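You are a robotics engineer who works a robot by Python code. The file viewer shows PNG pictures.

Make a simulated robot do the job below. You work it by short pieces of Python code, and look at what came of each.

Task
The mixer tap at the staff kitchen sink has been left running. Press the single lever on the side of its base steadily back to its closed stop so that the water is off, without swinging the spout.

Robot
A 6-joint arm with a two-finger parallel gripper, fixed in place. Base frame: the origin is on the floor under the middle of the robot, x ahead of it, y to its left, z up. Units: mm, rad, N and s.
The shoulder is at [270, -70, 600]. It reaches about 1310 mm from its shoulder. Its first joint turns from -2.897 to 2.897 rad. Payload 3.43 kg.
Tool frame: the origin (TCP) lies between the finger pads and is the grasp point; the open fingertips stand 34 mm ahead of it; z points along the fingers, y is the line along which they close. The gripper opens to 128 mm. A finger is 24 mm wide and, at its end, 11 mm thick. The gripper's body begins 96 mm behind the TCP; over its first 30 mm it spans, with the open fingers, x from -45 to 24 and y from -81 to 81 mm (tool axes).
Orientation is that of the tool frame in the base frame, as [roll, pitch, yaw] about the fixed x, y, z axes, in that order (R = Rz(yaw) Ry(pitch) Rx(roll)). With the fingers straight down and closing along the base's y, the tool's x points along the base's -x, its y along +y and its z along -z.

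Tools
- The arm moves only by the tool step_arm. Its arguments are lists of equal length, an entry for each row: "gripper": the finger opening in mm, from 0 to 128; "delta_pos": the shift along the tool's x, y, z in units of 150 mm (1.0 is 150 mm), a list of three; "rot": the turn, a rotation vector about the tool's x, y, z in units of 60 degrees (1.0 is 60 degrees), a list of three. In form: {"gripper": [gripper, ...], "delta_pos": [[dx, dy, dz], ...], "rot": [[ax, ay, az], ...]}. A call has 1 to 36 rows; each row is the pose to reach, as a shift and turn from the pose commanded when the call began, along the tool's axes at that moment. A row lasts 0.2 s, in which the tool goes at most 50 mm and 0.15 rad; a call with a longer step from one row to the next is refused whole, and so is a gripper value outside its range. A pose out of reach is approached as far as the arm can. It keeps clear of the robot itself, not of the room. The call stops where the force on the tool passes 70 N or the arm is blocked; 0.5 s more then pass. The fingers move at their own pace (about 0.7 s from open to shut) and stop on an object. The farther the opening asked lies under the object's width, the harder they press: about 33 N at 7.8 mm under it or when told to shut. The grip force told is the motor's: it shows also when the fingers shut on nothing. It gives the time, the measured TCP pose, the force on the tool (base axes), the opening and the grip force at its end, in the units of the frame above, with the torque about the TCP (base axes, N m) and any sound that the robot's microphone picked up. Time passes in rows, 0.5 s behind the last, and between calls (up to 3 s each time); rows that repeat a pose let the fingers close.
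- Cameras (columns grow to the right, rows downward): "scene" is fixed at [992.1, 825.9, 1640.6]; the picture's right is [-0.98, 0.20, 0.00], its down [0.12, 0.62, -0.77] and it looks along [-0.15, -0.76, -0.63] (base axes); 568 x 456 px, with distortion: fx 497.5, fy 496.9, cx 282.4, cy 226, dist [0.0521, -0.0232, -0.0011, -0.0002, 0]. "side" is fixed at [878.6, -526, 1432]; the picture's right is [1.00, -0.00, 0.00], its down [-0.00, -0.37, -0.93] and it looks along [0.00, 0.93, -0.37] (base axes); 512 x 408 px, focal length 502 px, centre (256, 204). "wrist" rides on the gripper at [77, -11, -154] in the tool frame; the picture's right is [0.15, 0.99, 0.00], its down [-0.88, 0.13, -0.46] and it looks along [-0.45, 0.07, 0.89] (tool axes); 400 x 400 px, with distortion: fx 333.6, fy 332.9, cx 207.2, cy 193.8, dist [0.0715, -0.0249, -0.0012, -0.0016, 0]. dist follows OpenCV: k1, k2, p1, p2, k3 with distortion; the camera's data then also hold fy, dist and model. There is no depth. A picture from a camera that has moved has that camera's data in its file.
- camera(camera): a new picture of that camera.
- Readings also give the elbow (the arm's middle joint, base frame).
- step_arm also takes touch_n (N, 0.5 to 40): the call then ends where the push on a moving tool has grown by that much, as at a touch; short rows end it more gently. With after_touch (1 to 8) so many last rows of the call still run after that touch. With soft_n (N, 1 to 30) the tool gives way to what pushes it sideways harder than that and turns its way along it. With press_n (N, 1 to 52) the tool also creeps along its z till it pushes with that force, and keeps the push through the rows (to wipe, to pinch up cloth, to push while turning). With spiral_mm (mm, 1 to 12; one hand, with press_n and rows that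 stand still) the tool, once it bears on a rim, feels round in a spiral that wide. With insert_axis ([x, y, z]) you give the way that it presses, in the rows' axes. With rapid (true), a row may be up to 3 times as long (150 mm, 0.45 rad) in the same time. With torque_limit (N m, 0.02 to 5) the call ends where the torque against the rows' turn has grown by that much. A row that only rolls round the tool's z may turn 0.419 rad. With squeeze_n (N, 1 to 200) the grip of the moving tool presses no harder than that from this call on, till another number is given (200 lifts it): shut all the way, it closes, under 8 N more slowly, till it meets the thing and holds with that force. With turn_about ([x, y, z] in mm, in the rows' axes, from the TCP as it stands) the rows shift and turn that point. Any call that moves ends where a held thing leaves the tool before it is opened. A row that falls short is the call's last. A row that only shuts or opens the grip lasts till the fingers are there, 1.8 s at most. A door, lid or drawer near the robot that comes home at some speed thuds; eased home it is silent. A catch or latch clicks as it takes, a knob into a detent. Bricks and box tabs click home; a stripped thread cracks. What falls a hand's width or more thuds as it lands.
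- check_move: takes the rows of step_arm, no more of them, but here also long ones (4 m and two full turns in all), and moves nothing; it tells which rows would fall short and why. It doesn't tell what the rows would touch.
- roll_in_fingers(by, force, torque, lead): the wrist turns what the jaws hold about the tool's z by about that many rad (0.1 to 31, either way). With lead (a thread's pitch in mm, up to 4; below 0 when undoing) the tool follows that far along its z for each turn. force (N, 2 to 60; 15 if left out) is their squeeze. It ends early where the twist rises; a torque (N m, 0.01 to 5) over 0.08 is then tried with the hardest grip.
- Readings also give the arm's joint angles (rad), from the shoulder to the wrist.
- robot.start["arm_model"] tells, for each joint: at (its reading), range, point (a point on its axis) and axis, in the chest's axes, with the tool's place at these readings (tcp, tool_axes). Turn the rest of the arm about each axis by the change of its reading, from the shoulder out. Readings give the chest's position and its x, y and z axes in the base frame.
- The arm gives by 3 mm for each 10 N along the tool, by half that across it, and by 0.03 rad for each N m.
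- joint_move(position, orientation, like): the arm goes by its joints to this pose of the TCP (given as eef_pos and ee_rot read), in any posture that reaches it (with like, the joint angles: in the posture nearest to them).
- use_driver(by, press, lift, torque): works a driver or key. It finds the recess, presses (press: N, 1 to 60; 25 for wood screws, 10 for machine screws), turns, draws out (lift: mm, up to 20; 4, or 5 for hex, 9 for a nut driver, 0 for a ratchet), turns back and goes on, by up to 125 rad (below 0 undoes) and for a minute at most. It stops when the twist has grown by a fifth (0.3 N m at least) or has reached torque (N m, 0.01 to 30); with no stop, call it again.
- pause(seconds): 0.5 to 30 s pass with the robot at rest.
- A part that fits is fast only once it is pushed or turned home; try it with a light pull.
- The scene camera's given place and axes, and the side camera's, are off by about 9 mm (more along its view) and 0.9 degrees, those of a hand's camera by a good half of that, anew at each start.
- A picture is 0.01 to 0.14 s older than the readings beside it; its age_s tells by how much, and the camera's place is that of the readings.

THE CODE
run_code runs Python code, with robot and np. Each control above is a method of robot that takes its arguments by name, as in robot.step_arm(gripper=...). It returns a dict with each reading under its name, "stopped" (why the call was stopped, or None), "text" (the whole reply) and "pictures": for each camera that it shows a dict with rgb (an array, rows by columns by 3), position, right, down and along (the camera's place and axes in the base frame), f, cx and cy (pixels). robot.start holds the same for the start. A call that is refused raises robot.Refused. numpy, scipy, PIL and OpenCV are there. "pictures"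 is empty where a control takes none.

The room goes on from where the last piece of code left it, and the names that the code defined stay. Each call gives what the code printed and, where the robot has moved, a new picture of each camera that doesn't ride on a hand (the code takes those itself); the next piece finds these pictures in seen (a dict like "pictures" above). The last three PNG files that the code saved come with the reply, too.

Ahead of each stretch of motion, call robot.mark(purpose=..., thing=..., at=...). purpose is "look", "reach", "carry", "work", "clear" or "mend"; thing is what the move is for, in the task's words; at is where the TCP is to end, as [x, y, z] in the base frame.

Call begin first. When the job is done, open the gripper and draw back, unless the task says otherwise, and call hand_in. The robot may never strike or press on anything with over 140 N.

Request:
begin()

```text
The code runs in /workdir/runs/start0.
time_s: 0.0
eef_pos: [524.5, 291.4, 1156.2]
ee_rot: [3.14, 0.002, -3.14]
wrist_force: [-0.5, -0.1, -0.3]
ft_torque: [0.02, 0.02, 0.04]
finger_gap: 127.9
grip_force: 0.1
joint angles: [-0.962, -0.059, 0.0, 1.222, -0.002, 1.977, 0.96]
elbow: [276.3, -61.7, 1172.3]
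chest position: [271.1, 0.8, 598.5]
chest axes: [[1.0, 0.0004, -0.0013], [-0.0004, 1.0, 0.0], [0.0013, 0.0, 1.0]]
at 0 s; pictures: scene, side
```

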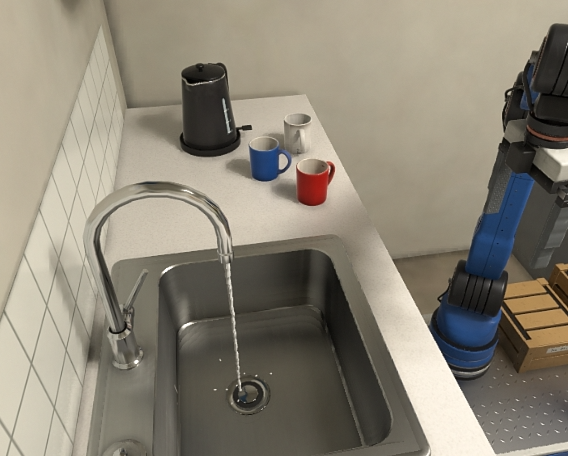

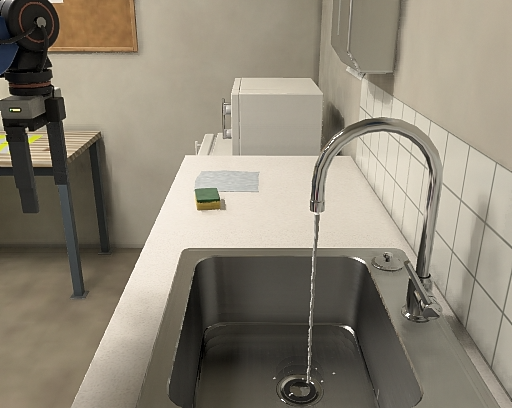

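```python
from PIL import Image
import cv2
print(robot.start.keys())
for k,v in robot.start['pictures'].items():
    print(k,{a:b for a,b in v.items() if a!='rgb'})
print(robot.start['arm_model'])
P=robot.start['pictures']
def crop(p,box,s,name):
    im=Image.fromarray(p['rgb']).crop(box)
    im=im.resize((im.width*s,im.height*s),Image.BICUBIC); im.save(name)
crop(P['scene'],(80,250,180,380),8,'a.png')
crop(P['side'],(370,230,470,340),8,'b.png')
w=robot.camera(camera='wrist')
print(w['text'])
w0=w['pictures']['wrist']
print({a:b for a,b in w0.items() if a!='rgb'})
crop(w0,(0,0,400,400),2,'c.png')
```

```text
dict_keys(['stopped', 'text', 'time_s', 'eef_pos', 'ee_rot', 'wrist_force', 'ft_torque', 'finger_gap', 'grip_force', 'joint angles', 'elbow', 'chest position', 'chest axes', 'pictures', 'arm_model'])
scene {'position': array([ 992.1,  825.9, 1640.6]), 'right': array([-0.9805,  0.1966,  0.    ]), 'down': array([ 0.1243,  0.62  , -0.7747]), 'along': array([-0.1523, -0.7596, -0.6323]), 'f': 497.5, 'cx': 282.4, 'cy': 226.0, 'fy': 496.9, 'dist': array([ 0.0521, -0.0232, -0.0011, -0.0002,  0.    ]), 'model': 'radial', 'age_s': 0.065}
wrist {'position': array([ 445.4,  278.8, 1309.7]), 'right': array([-1.478e-01,  9.890e-01,  1.000e-04]), 'down': array([0.8798, 0.1314, 0.457 ]), 'along': array([ 0.4519,  0.0676, -0.8895]), 'f': 333.6, 'cx': 207.2, 'cy': 193.8, 'fy': 332.9, 'dist': array([ 0.0715, -0.0249, -0.0012, -0.0016,  0.    ]), 'model': 'radial', 'age_s': 0.036}
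side {'position': array([ 878.6, -526. , 1432. ]), 'right': array([ 1.    , -0.0021,  0.    ]), 'down': array([-8.000e-04, -3.669e-01, -9.303e-01]), 'along': array([ 0.002 ,  0.9302, -0.3669]), 'f': 502.5, 'cx': 256.0, 'cy': 204.0, 'age_s': 0.044}
{'at': [-0.96133, -0.05917, 0.0, 1.22121, -0.00209, 1.97763, 0.95958], 'range': [[-2.86234, 2.86234], [-1.46608, 2.05949], [0.0, 0.0], [0.03491, 2.56563], [-2.86234, 2.86234], [-2.00713, 2.00713], [-3.00197, 3.00197]], 'point': [[-0.6, -70.0, -163.4], [-0.8, -70.0, 1.6], [-6.8, -78.3, 173.0], [4.8, -61.0, 575.6], [76.4, 41.7, 678.9], [250.4, 291.2, 810.9], [250.7, 291.2, 740.9]], 'axis': [[0.0013, 0.0, -1.0], [-0.8199, 0.5725, -0.0011], [0.0, 0.0, 0.0], [-0.8199, 0.5725, -0.0011], [0.5248, 0.7524, 0.3981], [-0.8194, 0.5732, -0.003], [0.0039, 0.0004, -1.0]], 'slides': [False, False, False, False, False, False, False], 'tcp': [251.4, 291.3, 559.9], 'tool_axes': [[-1.0, -0.0009, -0.0039], [-0.0009, 1.0, 0.0004], [0.0039, 0.0004, -1.0]]}
taken
{'position': array([ 445.4,  278.8, 1309.7]), 'right': array([-1.478e-01,  9.890e-01,  1.000e-04]), 'down': array([0.8798, 0.1314, 0.457 ]), 'along': array([ 0.4519,  0.0676, -0.8895]), 'f': 333.6, 'cx': 207.2, 'cy': 193.8, 'fy': 332.9, 'dist': array([ 0.0715, -0.0249, -0.0012, -0.0016,  0.    ]), 'model': 'radial', 'age_s': 0.036}
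at 0 s; pictures: a.png, b.png, c.png
```

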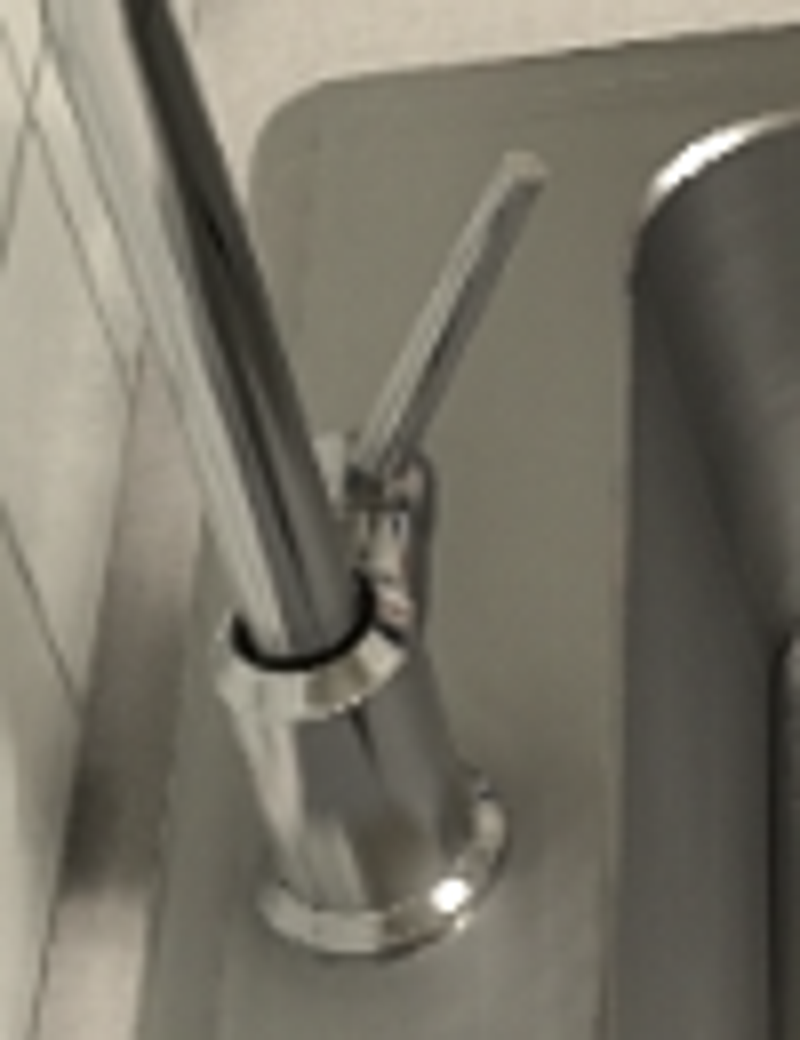

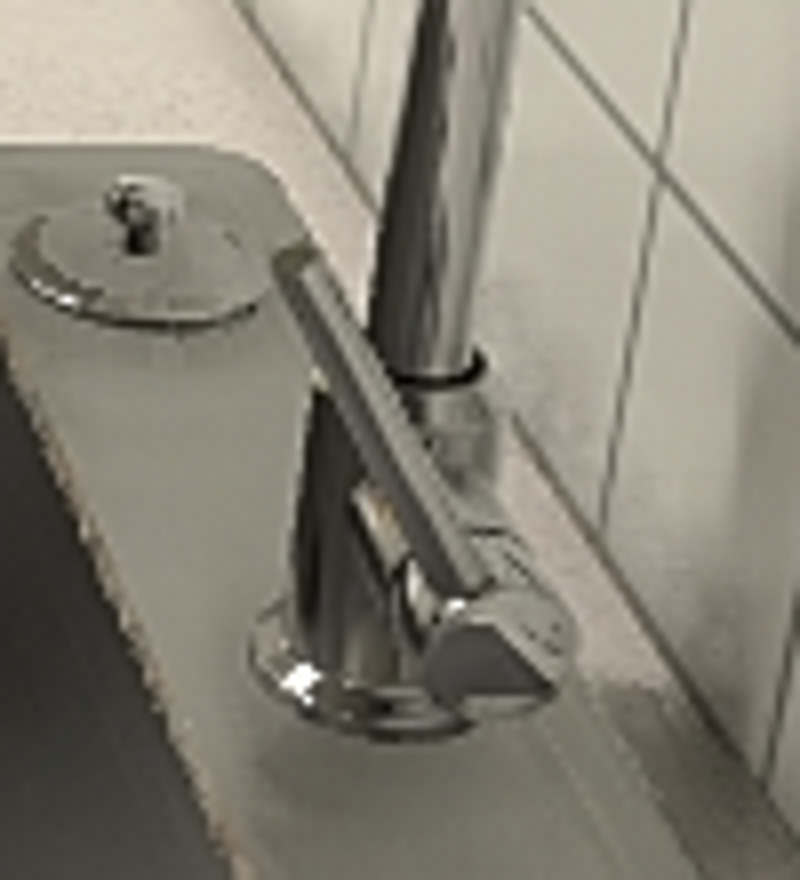

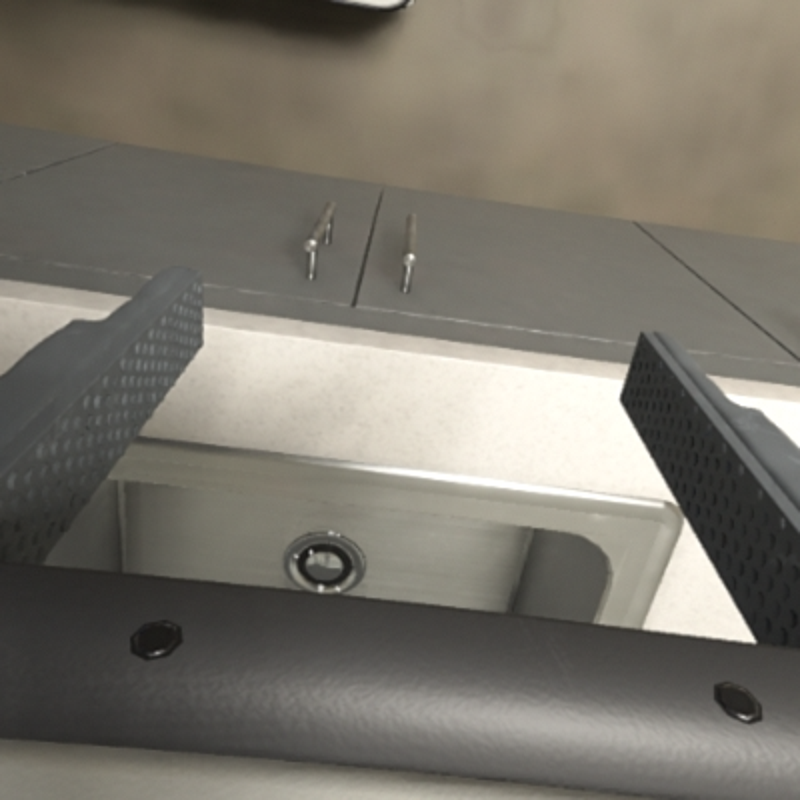

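```python
def ray(p,u,v):
    K=np.array([[p['f'],0,p['cx']],[0,p.get('fy',p['f']),p['cy']],[0,0,1.]])
    d=np.array(p.get('dist',np.zeros(5)),float)
    x,y=cv2.undistortPoints(np.array([[[u,v]]],float),K,d)[0,0]
    r=x*np.array(p['right'])+y*np.array(p['down'])+np.array(p['along'])
    return np.array(p['position'],float),r/np.linalg.norm(r)
def proj(p,X):
    X=np.atleast_2d(X)-p['position']
    c=np.stack([X@p['right'],X@p['down'],X@p['along']],1)
    K=np.array([[p['f'],0,p['cx']],[0,p.get('fy',p['f']),p['cy']],[0,0,1.]])
    d=np.array(p.get('dist',np.zeros(5)),float)
    return cv2.projectPoints(c,np.zeros(3),np.zeros(3),K,d)[0][:,0]
def tri(rs):
    A=np.zeros((3,3));b=np.zeros(3)
    for o,d in rs:
        M=np.eye(3)-np.outer(d,d);A+=M;b+=M@o
    X=np.linalg.solve(A,b)
    return X,[np.round((np.eye(3)-np.outer(d,d))@(o-X),1) for o,d in rs]
sc=lambda u,v:ray(P['scene'],80+u/8-.5,250+v/8-.5)
sd=lambda u,v:ray(P['side'],370+u/8-.5,230+v/8-.5)
np.set_printoptions(precision=2,suppress=True)
for n,a,b in [('tip',(525,168),(295,260)),('root',(375,475),(462,590)),('collar',(302,620),(425,360)),('base',(380,860),(375,660))]:
    print(n,*tri([sc(*a),sd(*b)]))
print('spout',*tri([ray(P['scene'],226,260),ray(P['side'],316.5,211)]))
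print('drain',*tri([ray(P['scene'],248,394),ray(P['side'],298,389)]))
print('plug',*tri([ray(P['scene'],120,451),ray(P['side'],387.5,254.5)]))
crop(P['scene'],(60,160,360,456),3,'a.png')
crop(P['side'],(260,100,512,408),3,'b.png')
```

```text
tip [1109.7   183.15 1050.48] [array([-9.1,  1.4, -3.2]), array([ 9.1, -1.4,  3.2])]
root [1154.99  188.8   970.29] [array([-8.8,  1.4, -3.3]), array([ 8.8, -1.4,  3.3])]
collar [1162.82  246.47  991.79] [array([-8.6,  1.4, -3.4]), array([ 8.6, -1.4,  3.4])]
base [1161.87  249.14  913.4 ] [array([-8.7,  1.3, -3. ]), array([ 8.7, -1.3,  3. ])]
spout [ 974.24  253.73 1111.57] [array([-7.4,  0.8, -0.5]), array([ 7.4, -0.8,  0.5])]
drain [955.36 253.77 736.64] [array([-6.8,  0.7, -0.1]), array([ 6.8, -0.7,  0.1])]
plug [1155.67  431.92  936.74] [array([-5.5,  0.8, -1.7]), array([ 5.5, -0.8,  1.7])]
at 0 s; pictures: a.png, b.png
```

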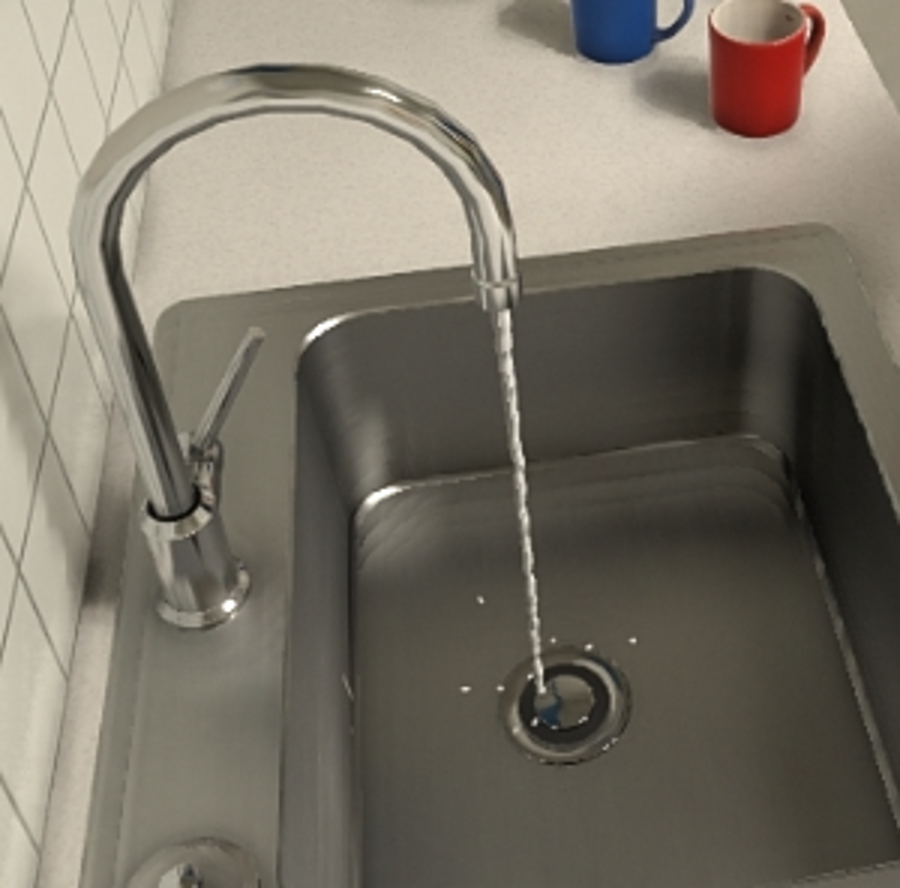

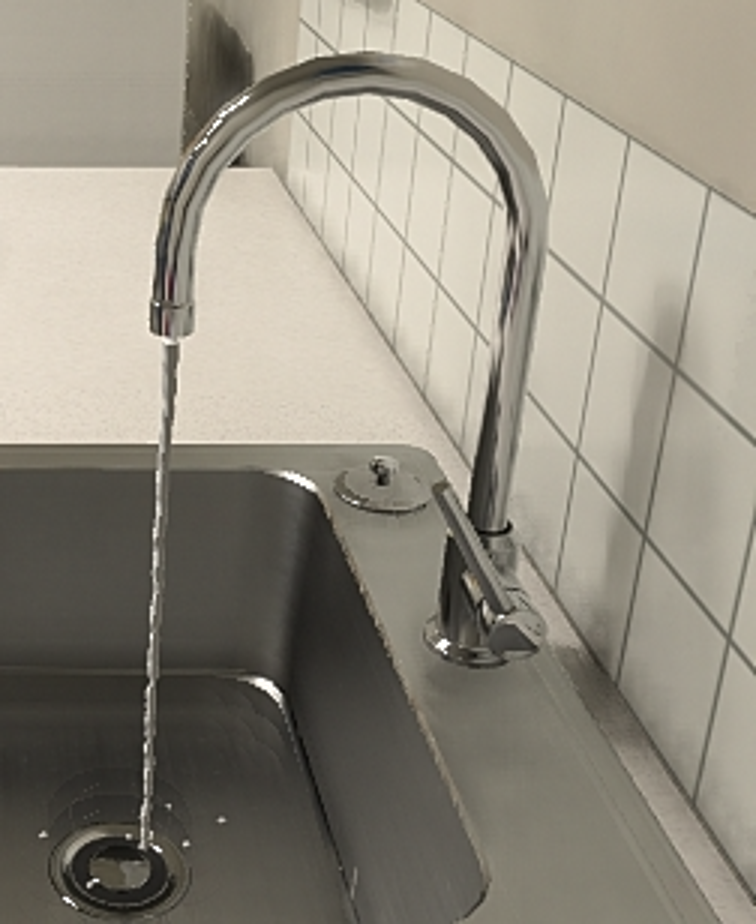

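```python
crop(P['scene'],(440,0,568,300),3,'a.png')
crop(P['side'],(0,0,100,230),4,'b.png')
def onz(r,z): o,d=r; return o+d*(z-o[2])/d[2]
def ony(r,y): o,d=r; return o+d*(y-o[1])/d[1]
print('wall foot',onz(ray(P['side'],351,156),910),onz(ray(P['side'],500,380),910),onz(ray(P['scene'],127,108),910),onz(ray(P['scene'],75,440),910))
print('front edge',onz(ray(P['side'],185,156),910),onz(ray(P['side'],72,406),910),onz(ray(P['scene'],305,95),910),onz(ray(P['scene'],494,454),910))
print('spout top',ony(ray(P['side'],383,117),250),ony(ray(P['scene'],158,182),250))
# average some pictures for a cleaner view
def avg(cam,n=8):
    ps=[robot.camera(camera=cam)['pictures'][cam] for _ in range(n)]
    p=dict(ps[0]);p['rgb']=np.mean([q['rgb'] for q in ps],0).round().astype(np.uint8);return p
im=Image.fromarray(P['side']['rgb']).crop((395,250,455,330)).resize((840,1120),Image.LANCZOS);im.save('c.png')
```

```text
wall foot [1237.44 1285.47  910.  ] [1245.79   77.33  910.  ] [1190.61 -743.52  910.  ] [1222.59  387.47  910.  ]
front edge [ 617.23 1286.77  910.  ] [621.79  26.02 910.  ] [ 601.57 -729.84  910.  ] [615.25 530.93 910.  ]
spout top [1077.74  250.   1271.18] [1046.12  250.   1264.31]
at 0 s; pictures: a.png, b.png, c.png
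```

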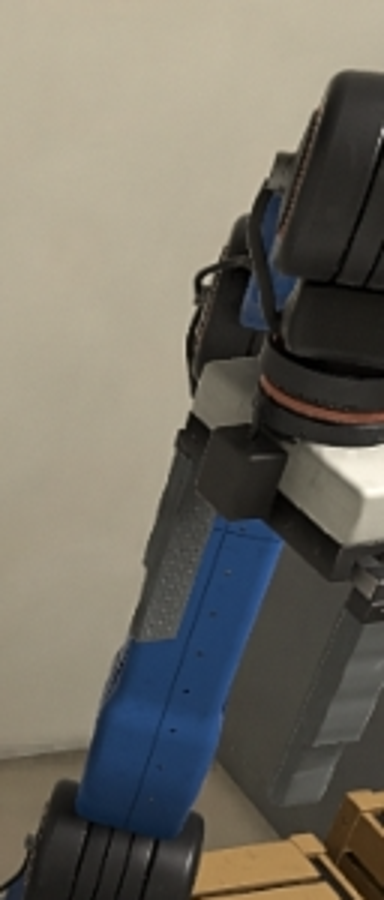

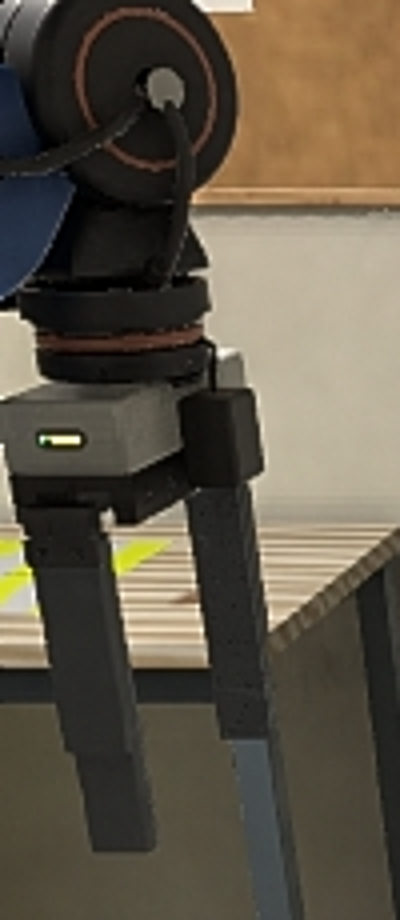

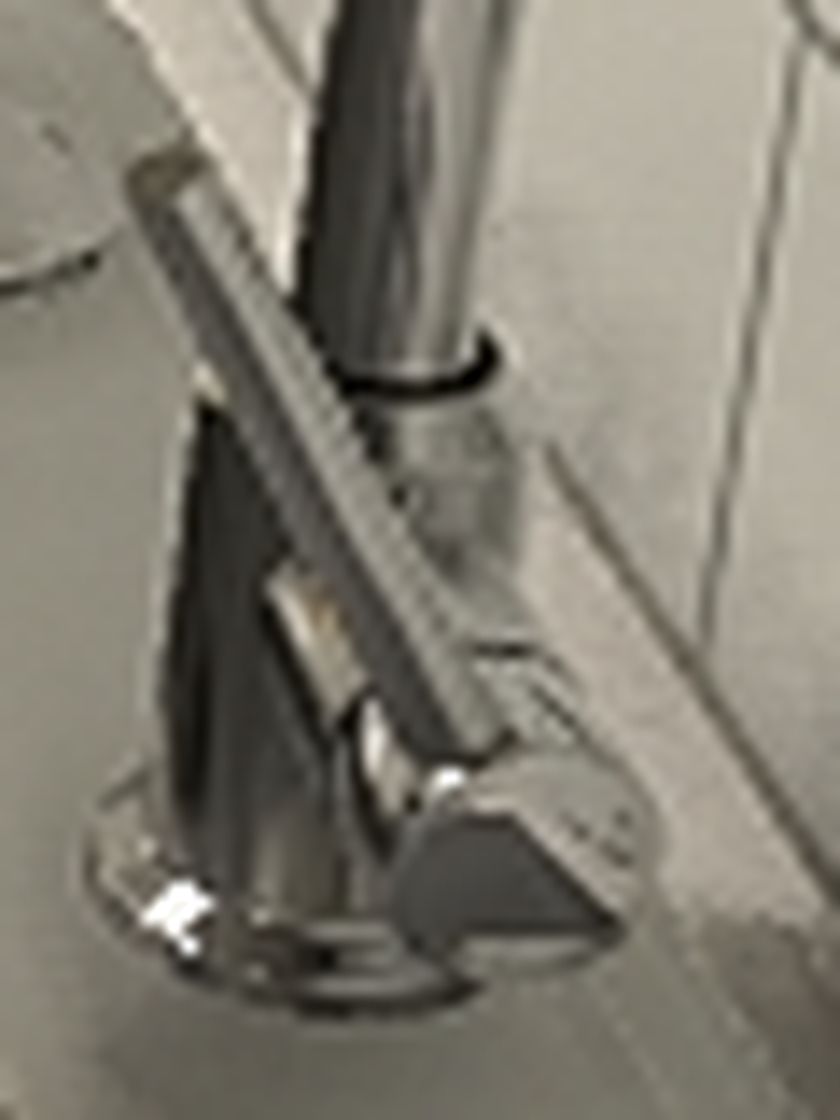

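```python
from scipy.spatial.transform import Rotation as Rot, Slerp
from PIL import ImageDraw
R0=Rot.from_euler('xyz',robot.start['ee_rot']).as_matrix(); p0=np.array(robot.start['eef_pos'],float)
def overlay(p,box,s,name,pts):
    im=Image.fromarray(p['rgb']).crop(box); im=im.resize((im.width*s,im.height*s),Image.BICUBIC)
    d=ImageDraw.Draw(im)
    for u,v in proj(p,np.array(pts,float)):
        x=(u+.5-box[0])*s;y=(v+.5-box[1])*s
        d.ellipse((x-3,y-3,x+3,y+3),outline=(255,0,0))
    im.save(name)
tips=[p0+R0@np.array([x,y,34]) for x in(-12,12) for y in(-75,-64,64,75)]
overlay(P['scene'],(480,170,568,290),8,'a.png',tips)
overlay(P['side'],(0,140,90,230),8,'b.png',tips)
overlay(w0,(0,0,400,400),2,'c.png',tips)
def toolR(yaw,pitch):
    y,p=np.radians([yaw,pitch])
    z=np.array([np.cos(p)*np.cos(y),np.cos(p)*np.sin(y),-np.sin(p)]);yy=np.array([-np.sin(y),np.cos(y),0])
    return np.stack([np.cross(yy,z),yy,z],1)
def rows(pc,Rc,ps,Rs,g):
    return dict(gripper=[float(x) for x in g],delta_pos=[(Rc.T@(p-pc)/150).tolist() for p in ps],
                rot=[(Rot.from_matrix(Rc.T@R).as_rotvec()/np.radians(60)).tolist() for R in Rs])
R1=toolR(25,33)
edge=np.array([-12,0,34.])   # upper edge of the shut fingertips
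hub=np.array([1163,186,956.]); 
a=np.radians(29); cpt=hub+88*np.array([-np.sin(a),0,np.cos(a)])
pre=cpt-R1@edge-np.array([75,18,0])
print(cpt,pre)
N=20
s=np.linspace(0,1,N+1)[1:]; s=s*s*(3-2*s)
c1=p0+np.array([120,-130,0]); c2=pre-np.array([200,70,-25])
ps=[(1-t)**3*p0+3*t*(1-t)**2*c1+3*t*t*(1-t)*c2+t**3*pre for t in s]
Rs=Slerp([0,1],Rot.from_matrix([R0,R1]))(s).as_matrix()
g=np.clip(128*(1-np.arange(1,N+1)/8),0,128)
rw=rows(p0,R0,ps,Rs,g)
print(np.array(ps)); print(np.linalg.norm(np.diff([p0]+ps,axis=0),axis=1))
print(robot.check_move(**rw)['text'])
```

```text
[1120.34  186.   1032.97] [1013.57  153.19 1041.42]
[[ 527.12  288.58 1156.19]
 [ 534.7   280.6  1155.99]
 [ 546.91  268.3  1155.24]
 [ 563.51  252.63 1153.46]
 [ 584.27  234.62 1150.21]
 [ 608.95  215.38 1145.19]
 [ 637.21  196.01 1138.28]
 [ 668.67  177.58 1129.57]
 [ 702.82  161.06 1119.38]
 [ 739.04  147.29 1108.19]
 [ 776.6   136.88 1096.57]
 [ 814.66  130.15 1085.16]
 [ 852.29  127.16 1074.52]
 [ 888.48  127.6  1065.13]
 [ 922.15  130.86 1057.29]
 [ 952.19  136.05 1051.15]
 [ 977.47  142.05 1046.66]
 [ 996.84  147.65 1043.67]
 [1009.23  151.69 1041.97]
 [1013.57  153.19 1041.42]]
[ 3.85 11.   17.35 22.9  27.67 31.69 34.96 37.49 39.28 40.33 40.67 40.3
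 39.22 37.39 34.73 31.1  26.36 20.39 13.13  4.63]
every row is in reach
at 0 s; pictures: scene, side, a.png, b.png, c.png
```

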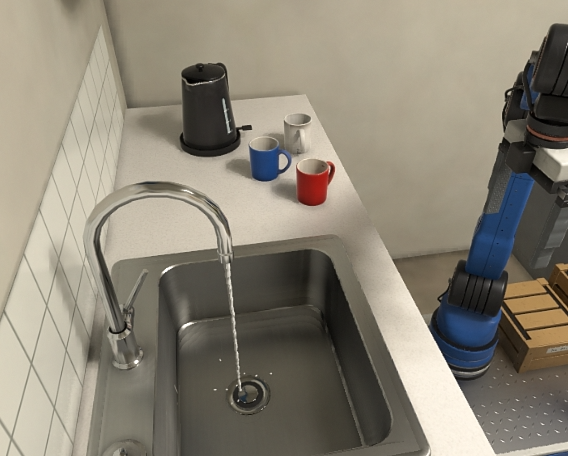

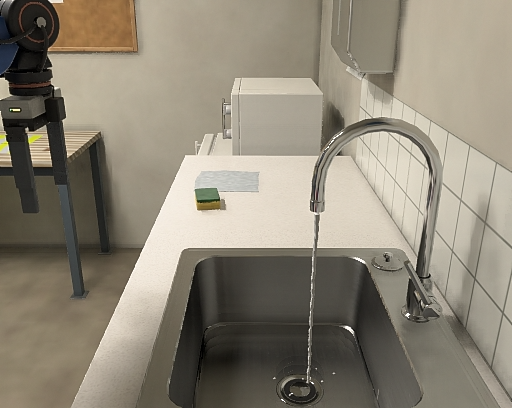

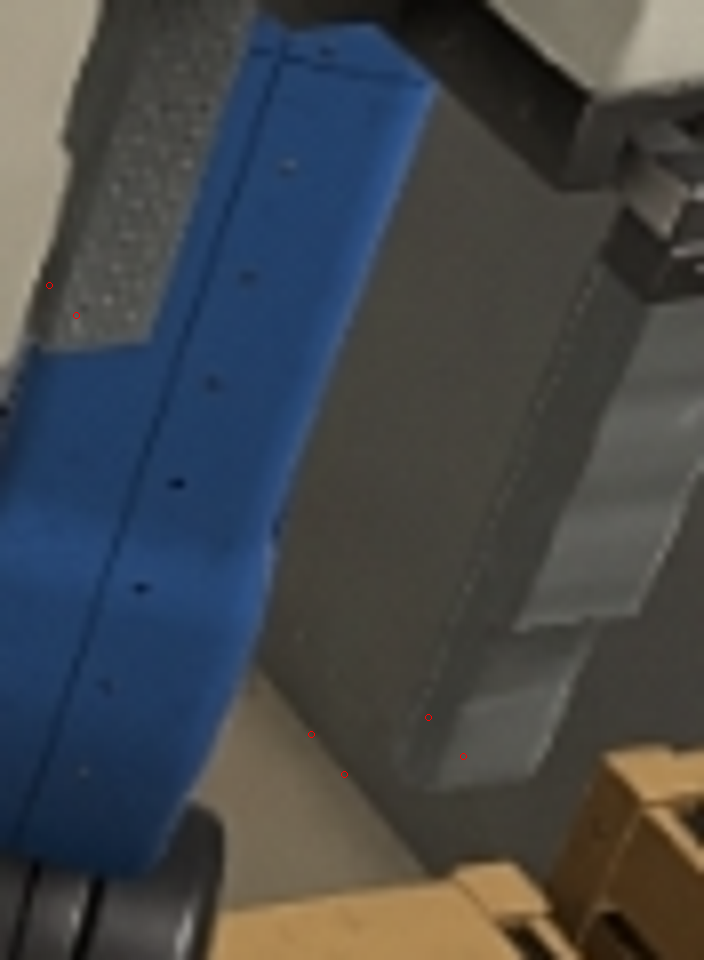

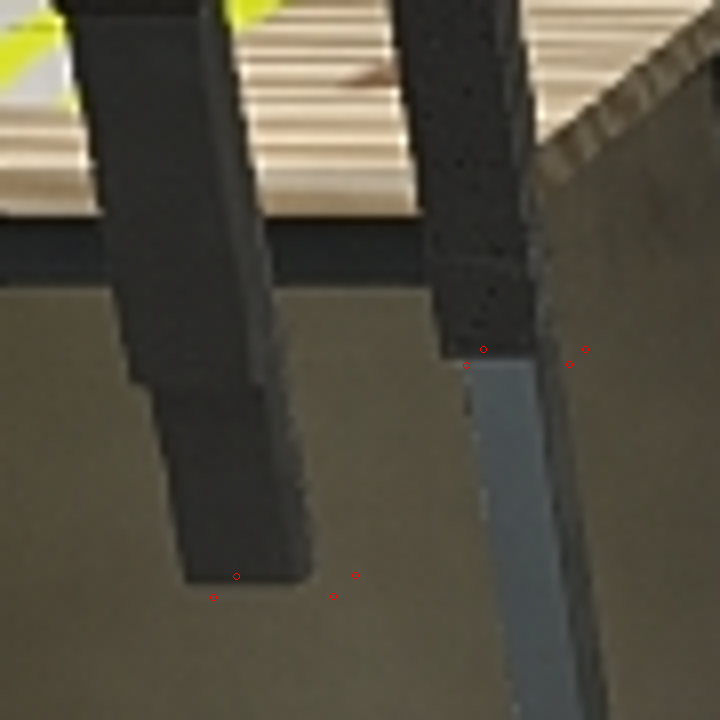

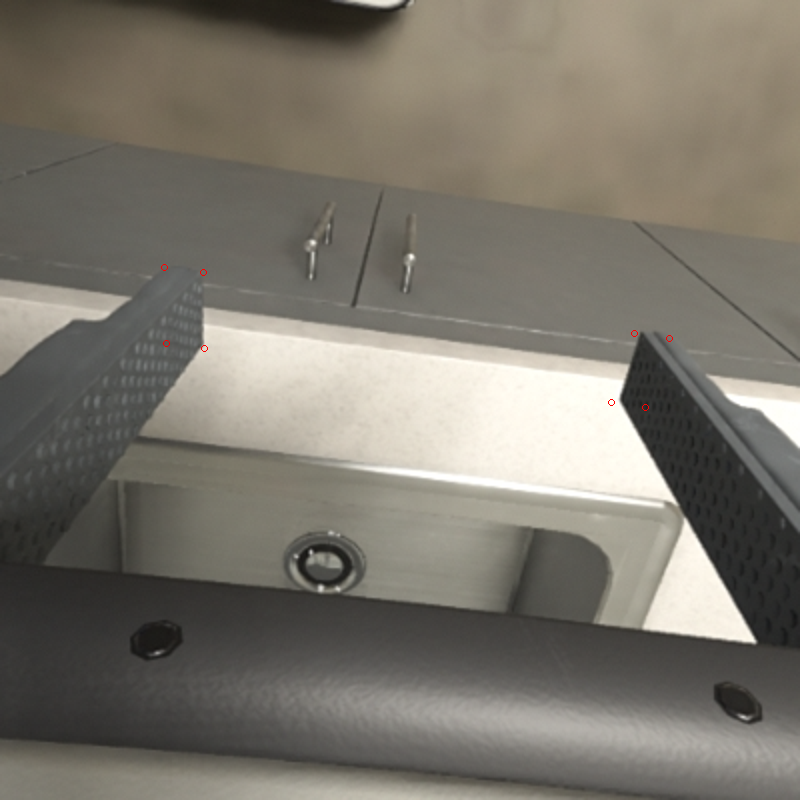

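```python
from scipy.optimize import least_squares
def adj(p,x):
    q=dict(p);R=Rot.from_rotvec(x[3:6]).as_matrix()
    q['position']=p['position']+x[:3]
    for k in('right','down','along'):q[k]=R@p[k]
    return q
px=lambda box,s,u,v:np.array([box[0]+u/s-.5,box[1]+v/s-.5])
T0=lambda x,y,z=34:p0+R0@np.array([x,y,z])
known=[('scene',T0(-12,75),px((480,170),8,425,795)),('scene',T0(12,75),px((480,170),8,538,777)),
       ('scene',T0(12,-64),px((480,170),8,152,341)),('scene',T0(-12,-64),px((480,170),8,42,353)),
       ('side',T0(12,-75),px((0,140),8,184,585)),('side',T0(-12,-75),px((0,140),8,302,585)),
       ('side',T0(12,64),px((0,140),8,440,358)),('side',T0(-12,64),px((0,140),8,540,358))]
pairs={n:(px((80,250),8,*a),px((370,230),8,*b)) for n,a,b in [('tip',(525,168),(295,260)),('root',(375,475),(462,590)),('collar',(302,620),(425,360)),('base',(380,860),(375,660))]}
pairs['spout']=(px((60,160),3,497,295),px((260,100),3,172,330)); pairs['drain']=(px((60,160),3,565,705),np.array([298,389.]))
names=list(pairs)
X0=np.concatenate([np.zeros(12)]+[tri([ray(P['scene'],*pairs[n][0]),ray(P['side'],*pairs[n][1])])[0] for n in names])
def res(x):
    C={'scene':adj(P['scene'],x[:6]),'side':adj(P['side'],x[6:12])}
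    r=[x[:3]/6,x[3:6]/.01,x[6:9]/6,x[9:12]/.01]
    for c,X,uv in known:r.append((proj(C[c],X)[0]-uv)/.8)
    for i,n in enumerate(names):
        X=x[12+3*i:15+3*i]
        r+= [(proj(C['scene'],X)[0]-pairs[n][0])/.7,(proj(C['side'],X)[0]-pairs[n][1])/.7]
    return np.concatenate(r)
sol=least_squares(res,X0,x_scale='jac');x=sol.x
print(sol.cost,x[:3],np.degrees(x[3:6]),x[6:9],np.degrees(x[9:12]))
for i,n in enumerate(names):print(n,x[12+3*i:15+3*i])
C={'scene':adj(P['scene'],x[:6]),'side':adj(P['side'],x[6:12])}
print('drain in wrist',proj(w0,x[-3:]),(325/2-.5,563/2-.5))
```

```text
5.137360032560529 [7.97 3.67 5.24] [-0.39 -0.39  0.45] [-0.43  4.35 -4.78] [ 0.06 -0.1  -0.22]
tip [1119.18  179.67 1053.04]
root [1164.88  186.31  973.2 ]
collar [1172.63  244.18  994.21]
base [1171.92  246.71  916.12]
spout [ 983.51  244.78 1116.04]
drain [966.21 249.61 740.3 ]
drain in wrist [[159.11 281.65]] (162.0, 281.0)
at 0 s; pictures: none, as the robot has not moved
```

```python
hub=np.array([1172,183,960.]); a=np.radians(29.7)
cpt=hub+88*np.array([-np.sin(a),0,np.cos(a)])
pre=cpt-R1@edge-np.array([58,6,0])
N=20
s=np.linspace(0,1,N+1)[1:]; s=s*s*(3-2*s)
c1=p0+np.array([130,-110,0]); c2=pre-np.array([200,45,-20])
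ps=[(1-t)**3*p0+3*t*(1-t)**2*c1+3*t*t*(1-t)*c2+t**3*pre for t in s]
Rs=Slerp([0,1],Rot.from_matrix([R0,R1]))(s).as_matrix()
g=np.clip(128*(1-np.arange(1,N+1)/6),0,128)
body=np.array([[x,y,z] for x in(-45,24) for y in(-85,85) for z in(-96,-130,-170)])
print('clearance to stream',min(np.linalg.norm((p+body@R.T)[:,:2]-[983,245],axis=1).min() for p,R in zip(ps,Rs)))
robot.mark(purpose='reach',thing='the mixer tap lever',at=pre.tolist())
r=robot.step_arm(**rows(p0,R0,ps,Rs,g))
print(pre);print(r['text'])
pc,Rc=pre.copy(),R1.copy()
w1=robot.camera(camera='wrist')['pictures']['wrist']
overlay(w1,(0,0,400,400),2,'c.png',[x[12:15],x[15:18],x[18:21],x[21:24]])
```

```text
clearance to stream 42.78850354146698
[1038.63  162.19 1044.89]
time_s: 5.0
eef_pos: [1037.1, 161.5, 1048.4]
ee_rot: [3.138, 0.994, -2.709]
wrist_force: [0.2, 0.8, 0.0]
ft_torque: [0.02, -0.01, 0.01]
finger_gap: 0.0
grip_force: 25.8
joint angles: [-0.244, 0.101, 0.0, 1.515, 0.309, 0.559, -0.37]
elbow: [370.9, -46.9, 1166.3]
joints allow a turn about the tool's z of: [3.316, -2.618]
chest position: [271.3, 0.5, 598.5]
chest axes: [[1.0, 0.0, -0.0016], [0.0, 1.0, 0.0003], [0.0016, -0.0003, 1.0]]
at 5 s; pictures: scene, side, c.png
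```

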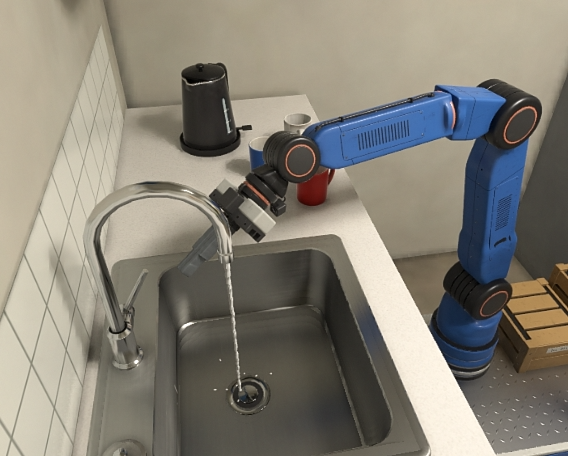

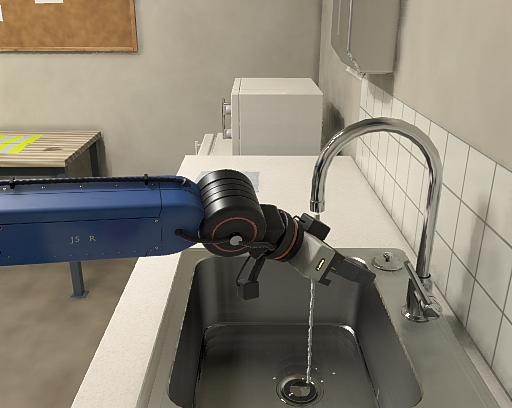

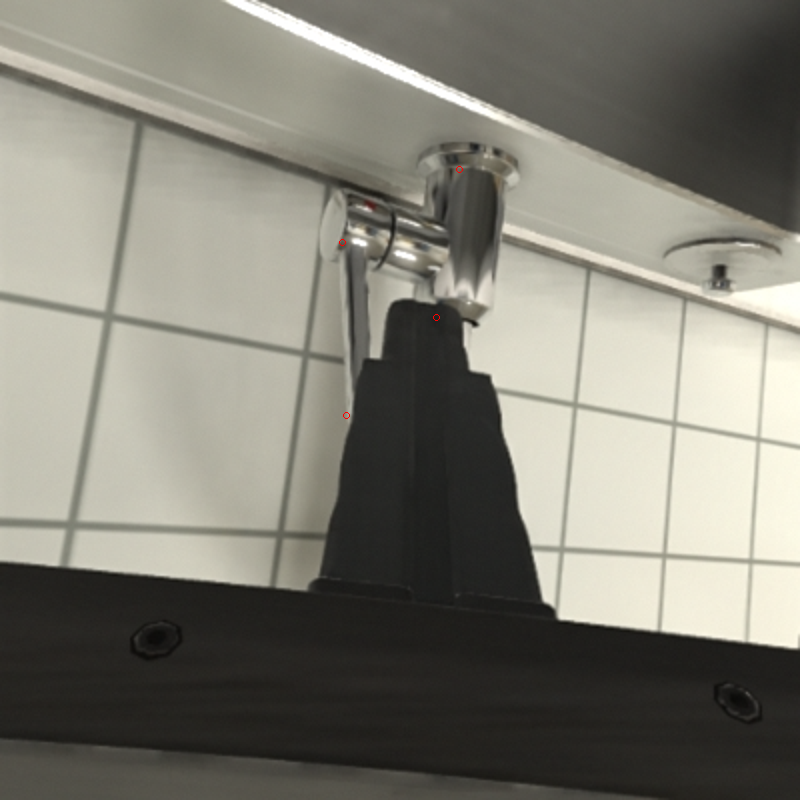

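```python
wr=robot.camera(camera='wrist');w1=wr['pictures']['wrist']
print({k:v for k,v in wr.items() if k!='pictures'}); print({a:b for a,b in w1.items() if a!='rgb'})
p1=np.array(r['eef_pos'],float);Rm1=Rot.from_euler('xyz',r['ee_rot']).as_matrix()
print('cam expected',p1+Rm1@np.array([77,-11,-154]), 'start',p0+R0@np.array([77,-11,-154]),w0['position'])
tips1=[p1+Rm1@np.array([x_,y_,34]) for x_ in(-12,12) for y_ in(-11,0,11)]
S1={k:dict(C[k],rgb=seen[k]['rgb']) for k in C}
overlay(S1['scene'],(110,220,230,330),8,'a.png',tips1)
overlay(S1['side'],(330,235,450,330),8,'b.png',tips1)
overlay(w1,(140,60,280,230),6,'c.png',tips1)
```

```text
{'stopped': None, 'text': 'taken', 'taken': ''}
{'position': array([ 887. ,   79.8, 1067.2]), 'right': array([-0.49,  0.86, -0.12]), 'down': array([0.03, 0.16, 0.99]), 'along': array([ 0.87,  0.48, -0.11]), 'f': 333.6, 'cx': 207.2, 'cy': 193.8, 'fy': 332.9, 'dist': array([ 0.07, -0.02, -0.  , -0.  ,  0.  ]), 'model': 'radial', 'age_s': 0.044}
cam expected [ 886.66   79.31 1067.82] start [ 447.21  280.03 1310.03] [ 445.4  278.8 1309.7]
at 5 s; pictures: a.png, b.png, c.png
```

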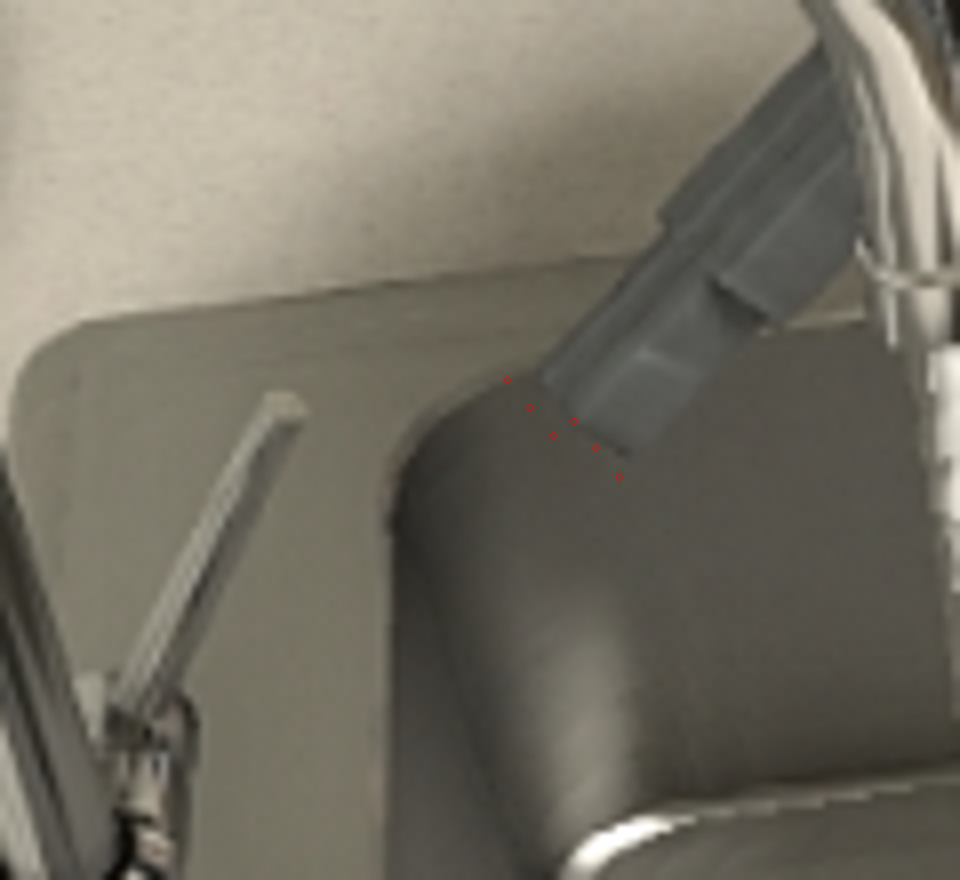

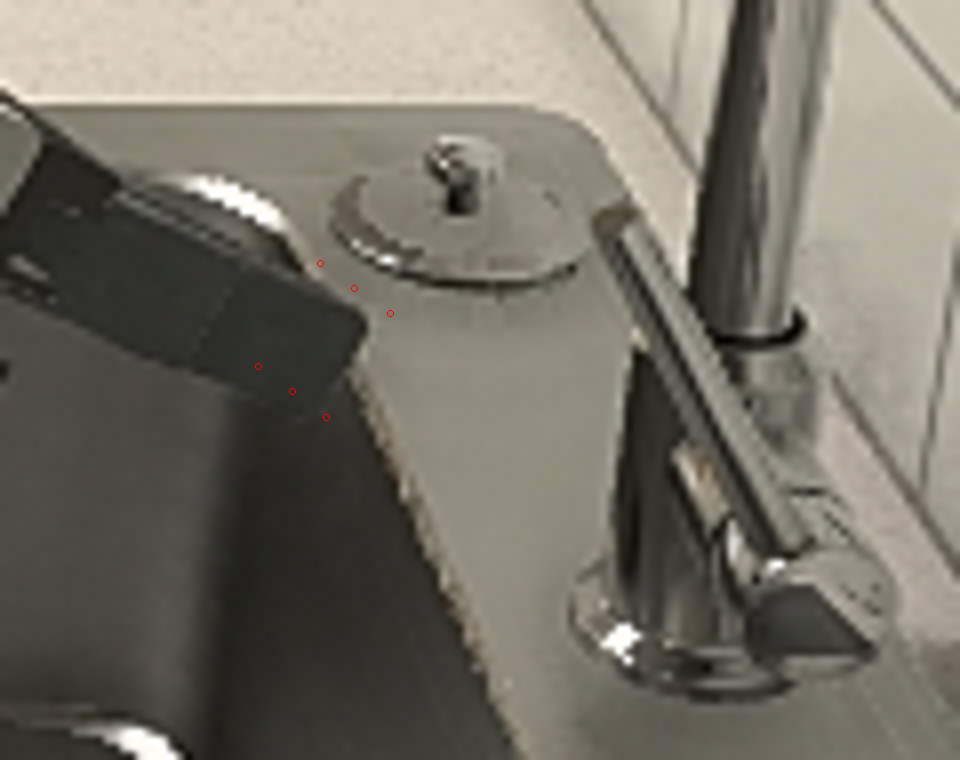

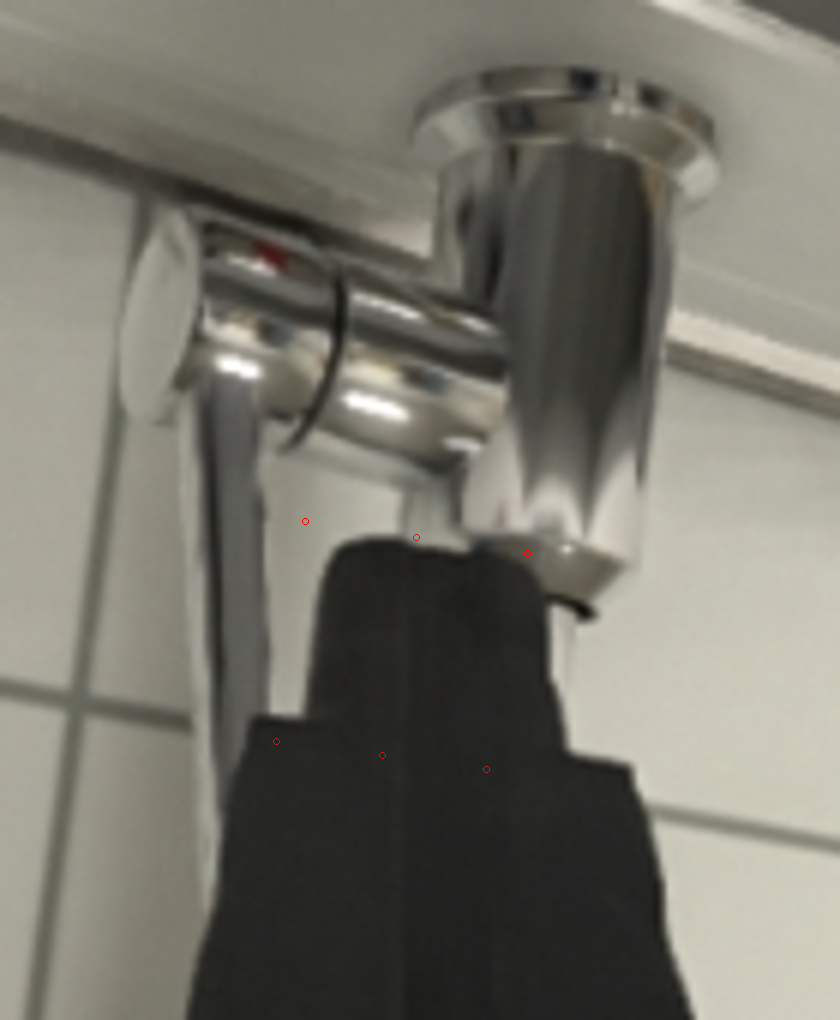

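```python
T1=lambda x,y,z=34:p1+Rm1@np.array([x,y,z])
bw=(140,60)
def adjw(p,Rt,x):
    return adj(p,np.concatenate([Rt@x[:3],Rt@x[3:6]]))
known2=known+[('side',T1(-12,-9),px((330,235),8,371,320)),('side',T1(12,-9),px((330,235),8,308,422)),
  ('scene',T1(12,9),px((110,220),8,633,460)),('scene',T1(-12,9),px((110,220),8,570,420)),('scene',T1(-12,-9),px((110,220),8,536,372)),
  ('w1',T1(12,0),px(bw,6,438,545)),
  ('w0',T0(12,64),px((0,0),2,641,332)),('w0',T0(-12,64),px((0,0),2,620,401)),('w0',T0(12,-64),px((0,0),2,202,272)),('w0',T0(-12,-64),px((0,0),2,203,345))]
obs={n:{'scene':pairs[n][0],'side':pairs[n][1]} for n in names}
obs['root']['w1']=px(bw,6,222,385); obs['base']['w1']=px(bw,6,566,150); obs['drain']['w0']=np.array([162,281.])
obs['cap']={'side':px((330,235),8,822,612),'w1':px(bw,6,160,316)}
nm=list(obs)
lines=[px(bw,6,226,500),px(bw,6,232,690)]
def cams(x): return {'scene':adj(P['scene'],x[:6]),'side':adj(P['side'],x[6:12]),'w0':adjw(w0,R0,x[12:18]),'w1':adjw(w1,Rm1,x[12:18])}
def res2(x):
    C=cams(x)
    r=[x[:3]/6,x[3:6]/.01,x[6:9]/6,x[9:12]/.01,x[12:15]/3.5,x[15:18]/.006]
    for c,X,uv in known2:r.append((proj(C[c],X)[0]-uv)/(1.5 if c=='w0' else .8))
    Xs={n:x[18+3*i:21+3*i] for i,n in enumerate(nm)}
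    for n in nm:
        for c,uv in obs[n].items(): r.append((proj(C[c],Xs[n])[0]-uv)/(1.5 if c[0]=='w' else .8))
    A,B=proj(C['w1'],[Xs['root'],Xs['tip']]);d=(B-A)/np.linalg.norm(B-A)
    r.append([(d[0]*(l-A)[1]-d[1]*(l-A)[0])/.6 for l in lines])
    return np.concatenate(r)
X0=np.concatenate([x[:12],np.zeros(6),x[12:],[1172,175,960]])
so=least_squares(res2,X0,x_scale='jac');x2=so.x
print(so.cost,x2[:3],np.degrees(x2[3:6]),x2[6:9],np.degrees(x2[9:12]),x2[12:15],np.degrees(x2[15:18]))
Xs={n:x2[18+3*i:21+3*i] for i,n in enumerate(nm)}
for n in nm:print(n,Xs[n])
print(so.fun)
C=cams(x2)
print('edge now',T1(-12,0))
d=Xs['tip']-Xs['root'];print(d,np.linalg.norm(d),np.degrees(np.arctan2(-d[0],d[2])))
```

```text
14.447173756739831 [8.84 8.22 9.31] [-0.26 -0.34  0.75] [ 2.14  2.83 -2.72] [ 0.08 -0.32 -0.04] [-0.54 -1.01  3.19] [ 0.09 -0.23  0.04]
tip [1122.93  185.09 1053.55]
root [1168.97  192.05  973.62]
collar [1176.52  249.27  994.64]
base [1175.81  251.73  915.65]
spout [ 986.23  248.58 1116.9 ]
drain [969.17 253.42 738.53]
cap [1176.14  183.38  963.72]
[ 1.47  1.37  1.55 -0.45 -0.6   1.31  0.36  0.47 -0.45  0.14 -0.56 -0.06
 -0.15 -0.29  0.91  0.26 -0.68  0.1  -0.7   0.02  0.2   0.24  0.05 -0.22
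  0.87 -0.04 -0.41  0.26  0.06  0.29 -0.11 -0.34  0.54 -0.3   0.15  0.13
  0.03  0.42 -0.04 -0.33 -0.44 -0.43 -0.88 -0.11 -1.1  -1.65  0.63  0.63
 -0.17  1.05  1.33  0.12  1.02  1.36 -0.21  0.33 -0.44 -0.18 -0.06  0.33
 -0.27 -0.57 -0.04 -0.37 -0.21 -0.06 -0.22  0.07 -0.09  0.12 -0.33  0.28
 -0.19  0.35  0.57  0.01  0.6  -0.02  0.8   0.07  0.56  0.14 -0.07  0.5
  0.02 -0.19 -0.06 -0.19 -0.19 -0.21]
edge now [1068.86  176.3  1039.92]
[-46.04  -6.96  79.93] 92.50449666324893 29.944982708413004
at 5 s; pictures: none, as the robot has not moved
```

```python
box=(152,85,232,150);s_=14
im=Image.fromarray(w1['rgb']).crop(box).resize((80*s_,65*s_),Image.LANCZOS)
im.rotate(180).save('a.png')
d=ImageDraw.Draw(im)
th=np.linspace(0,2*np.pi,40)
for yy in(183.4,207,230):
    pts=np.stack([1176+17.5*np.cos(th),yy+0*th,963.2+17.5*np.sin(th)],1)
    d.line([((u+.5-box[0])*s_,(v+.5-box[1])*s_) for u,v in proj(C['w1'],pts)],fill=(0,255,0))
im.rotate(180).save('b.png')
Image.fromarray(seen['scene']['rgb']).crop((110,290,150,340)).resize((800,1000),Image.LANCZOS).save('c.png')
```

```text
at 5 s; pictures: a.png, b.png, c.png
```

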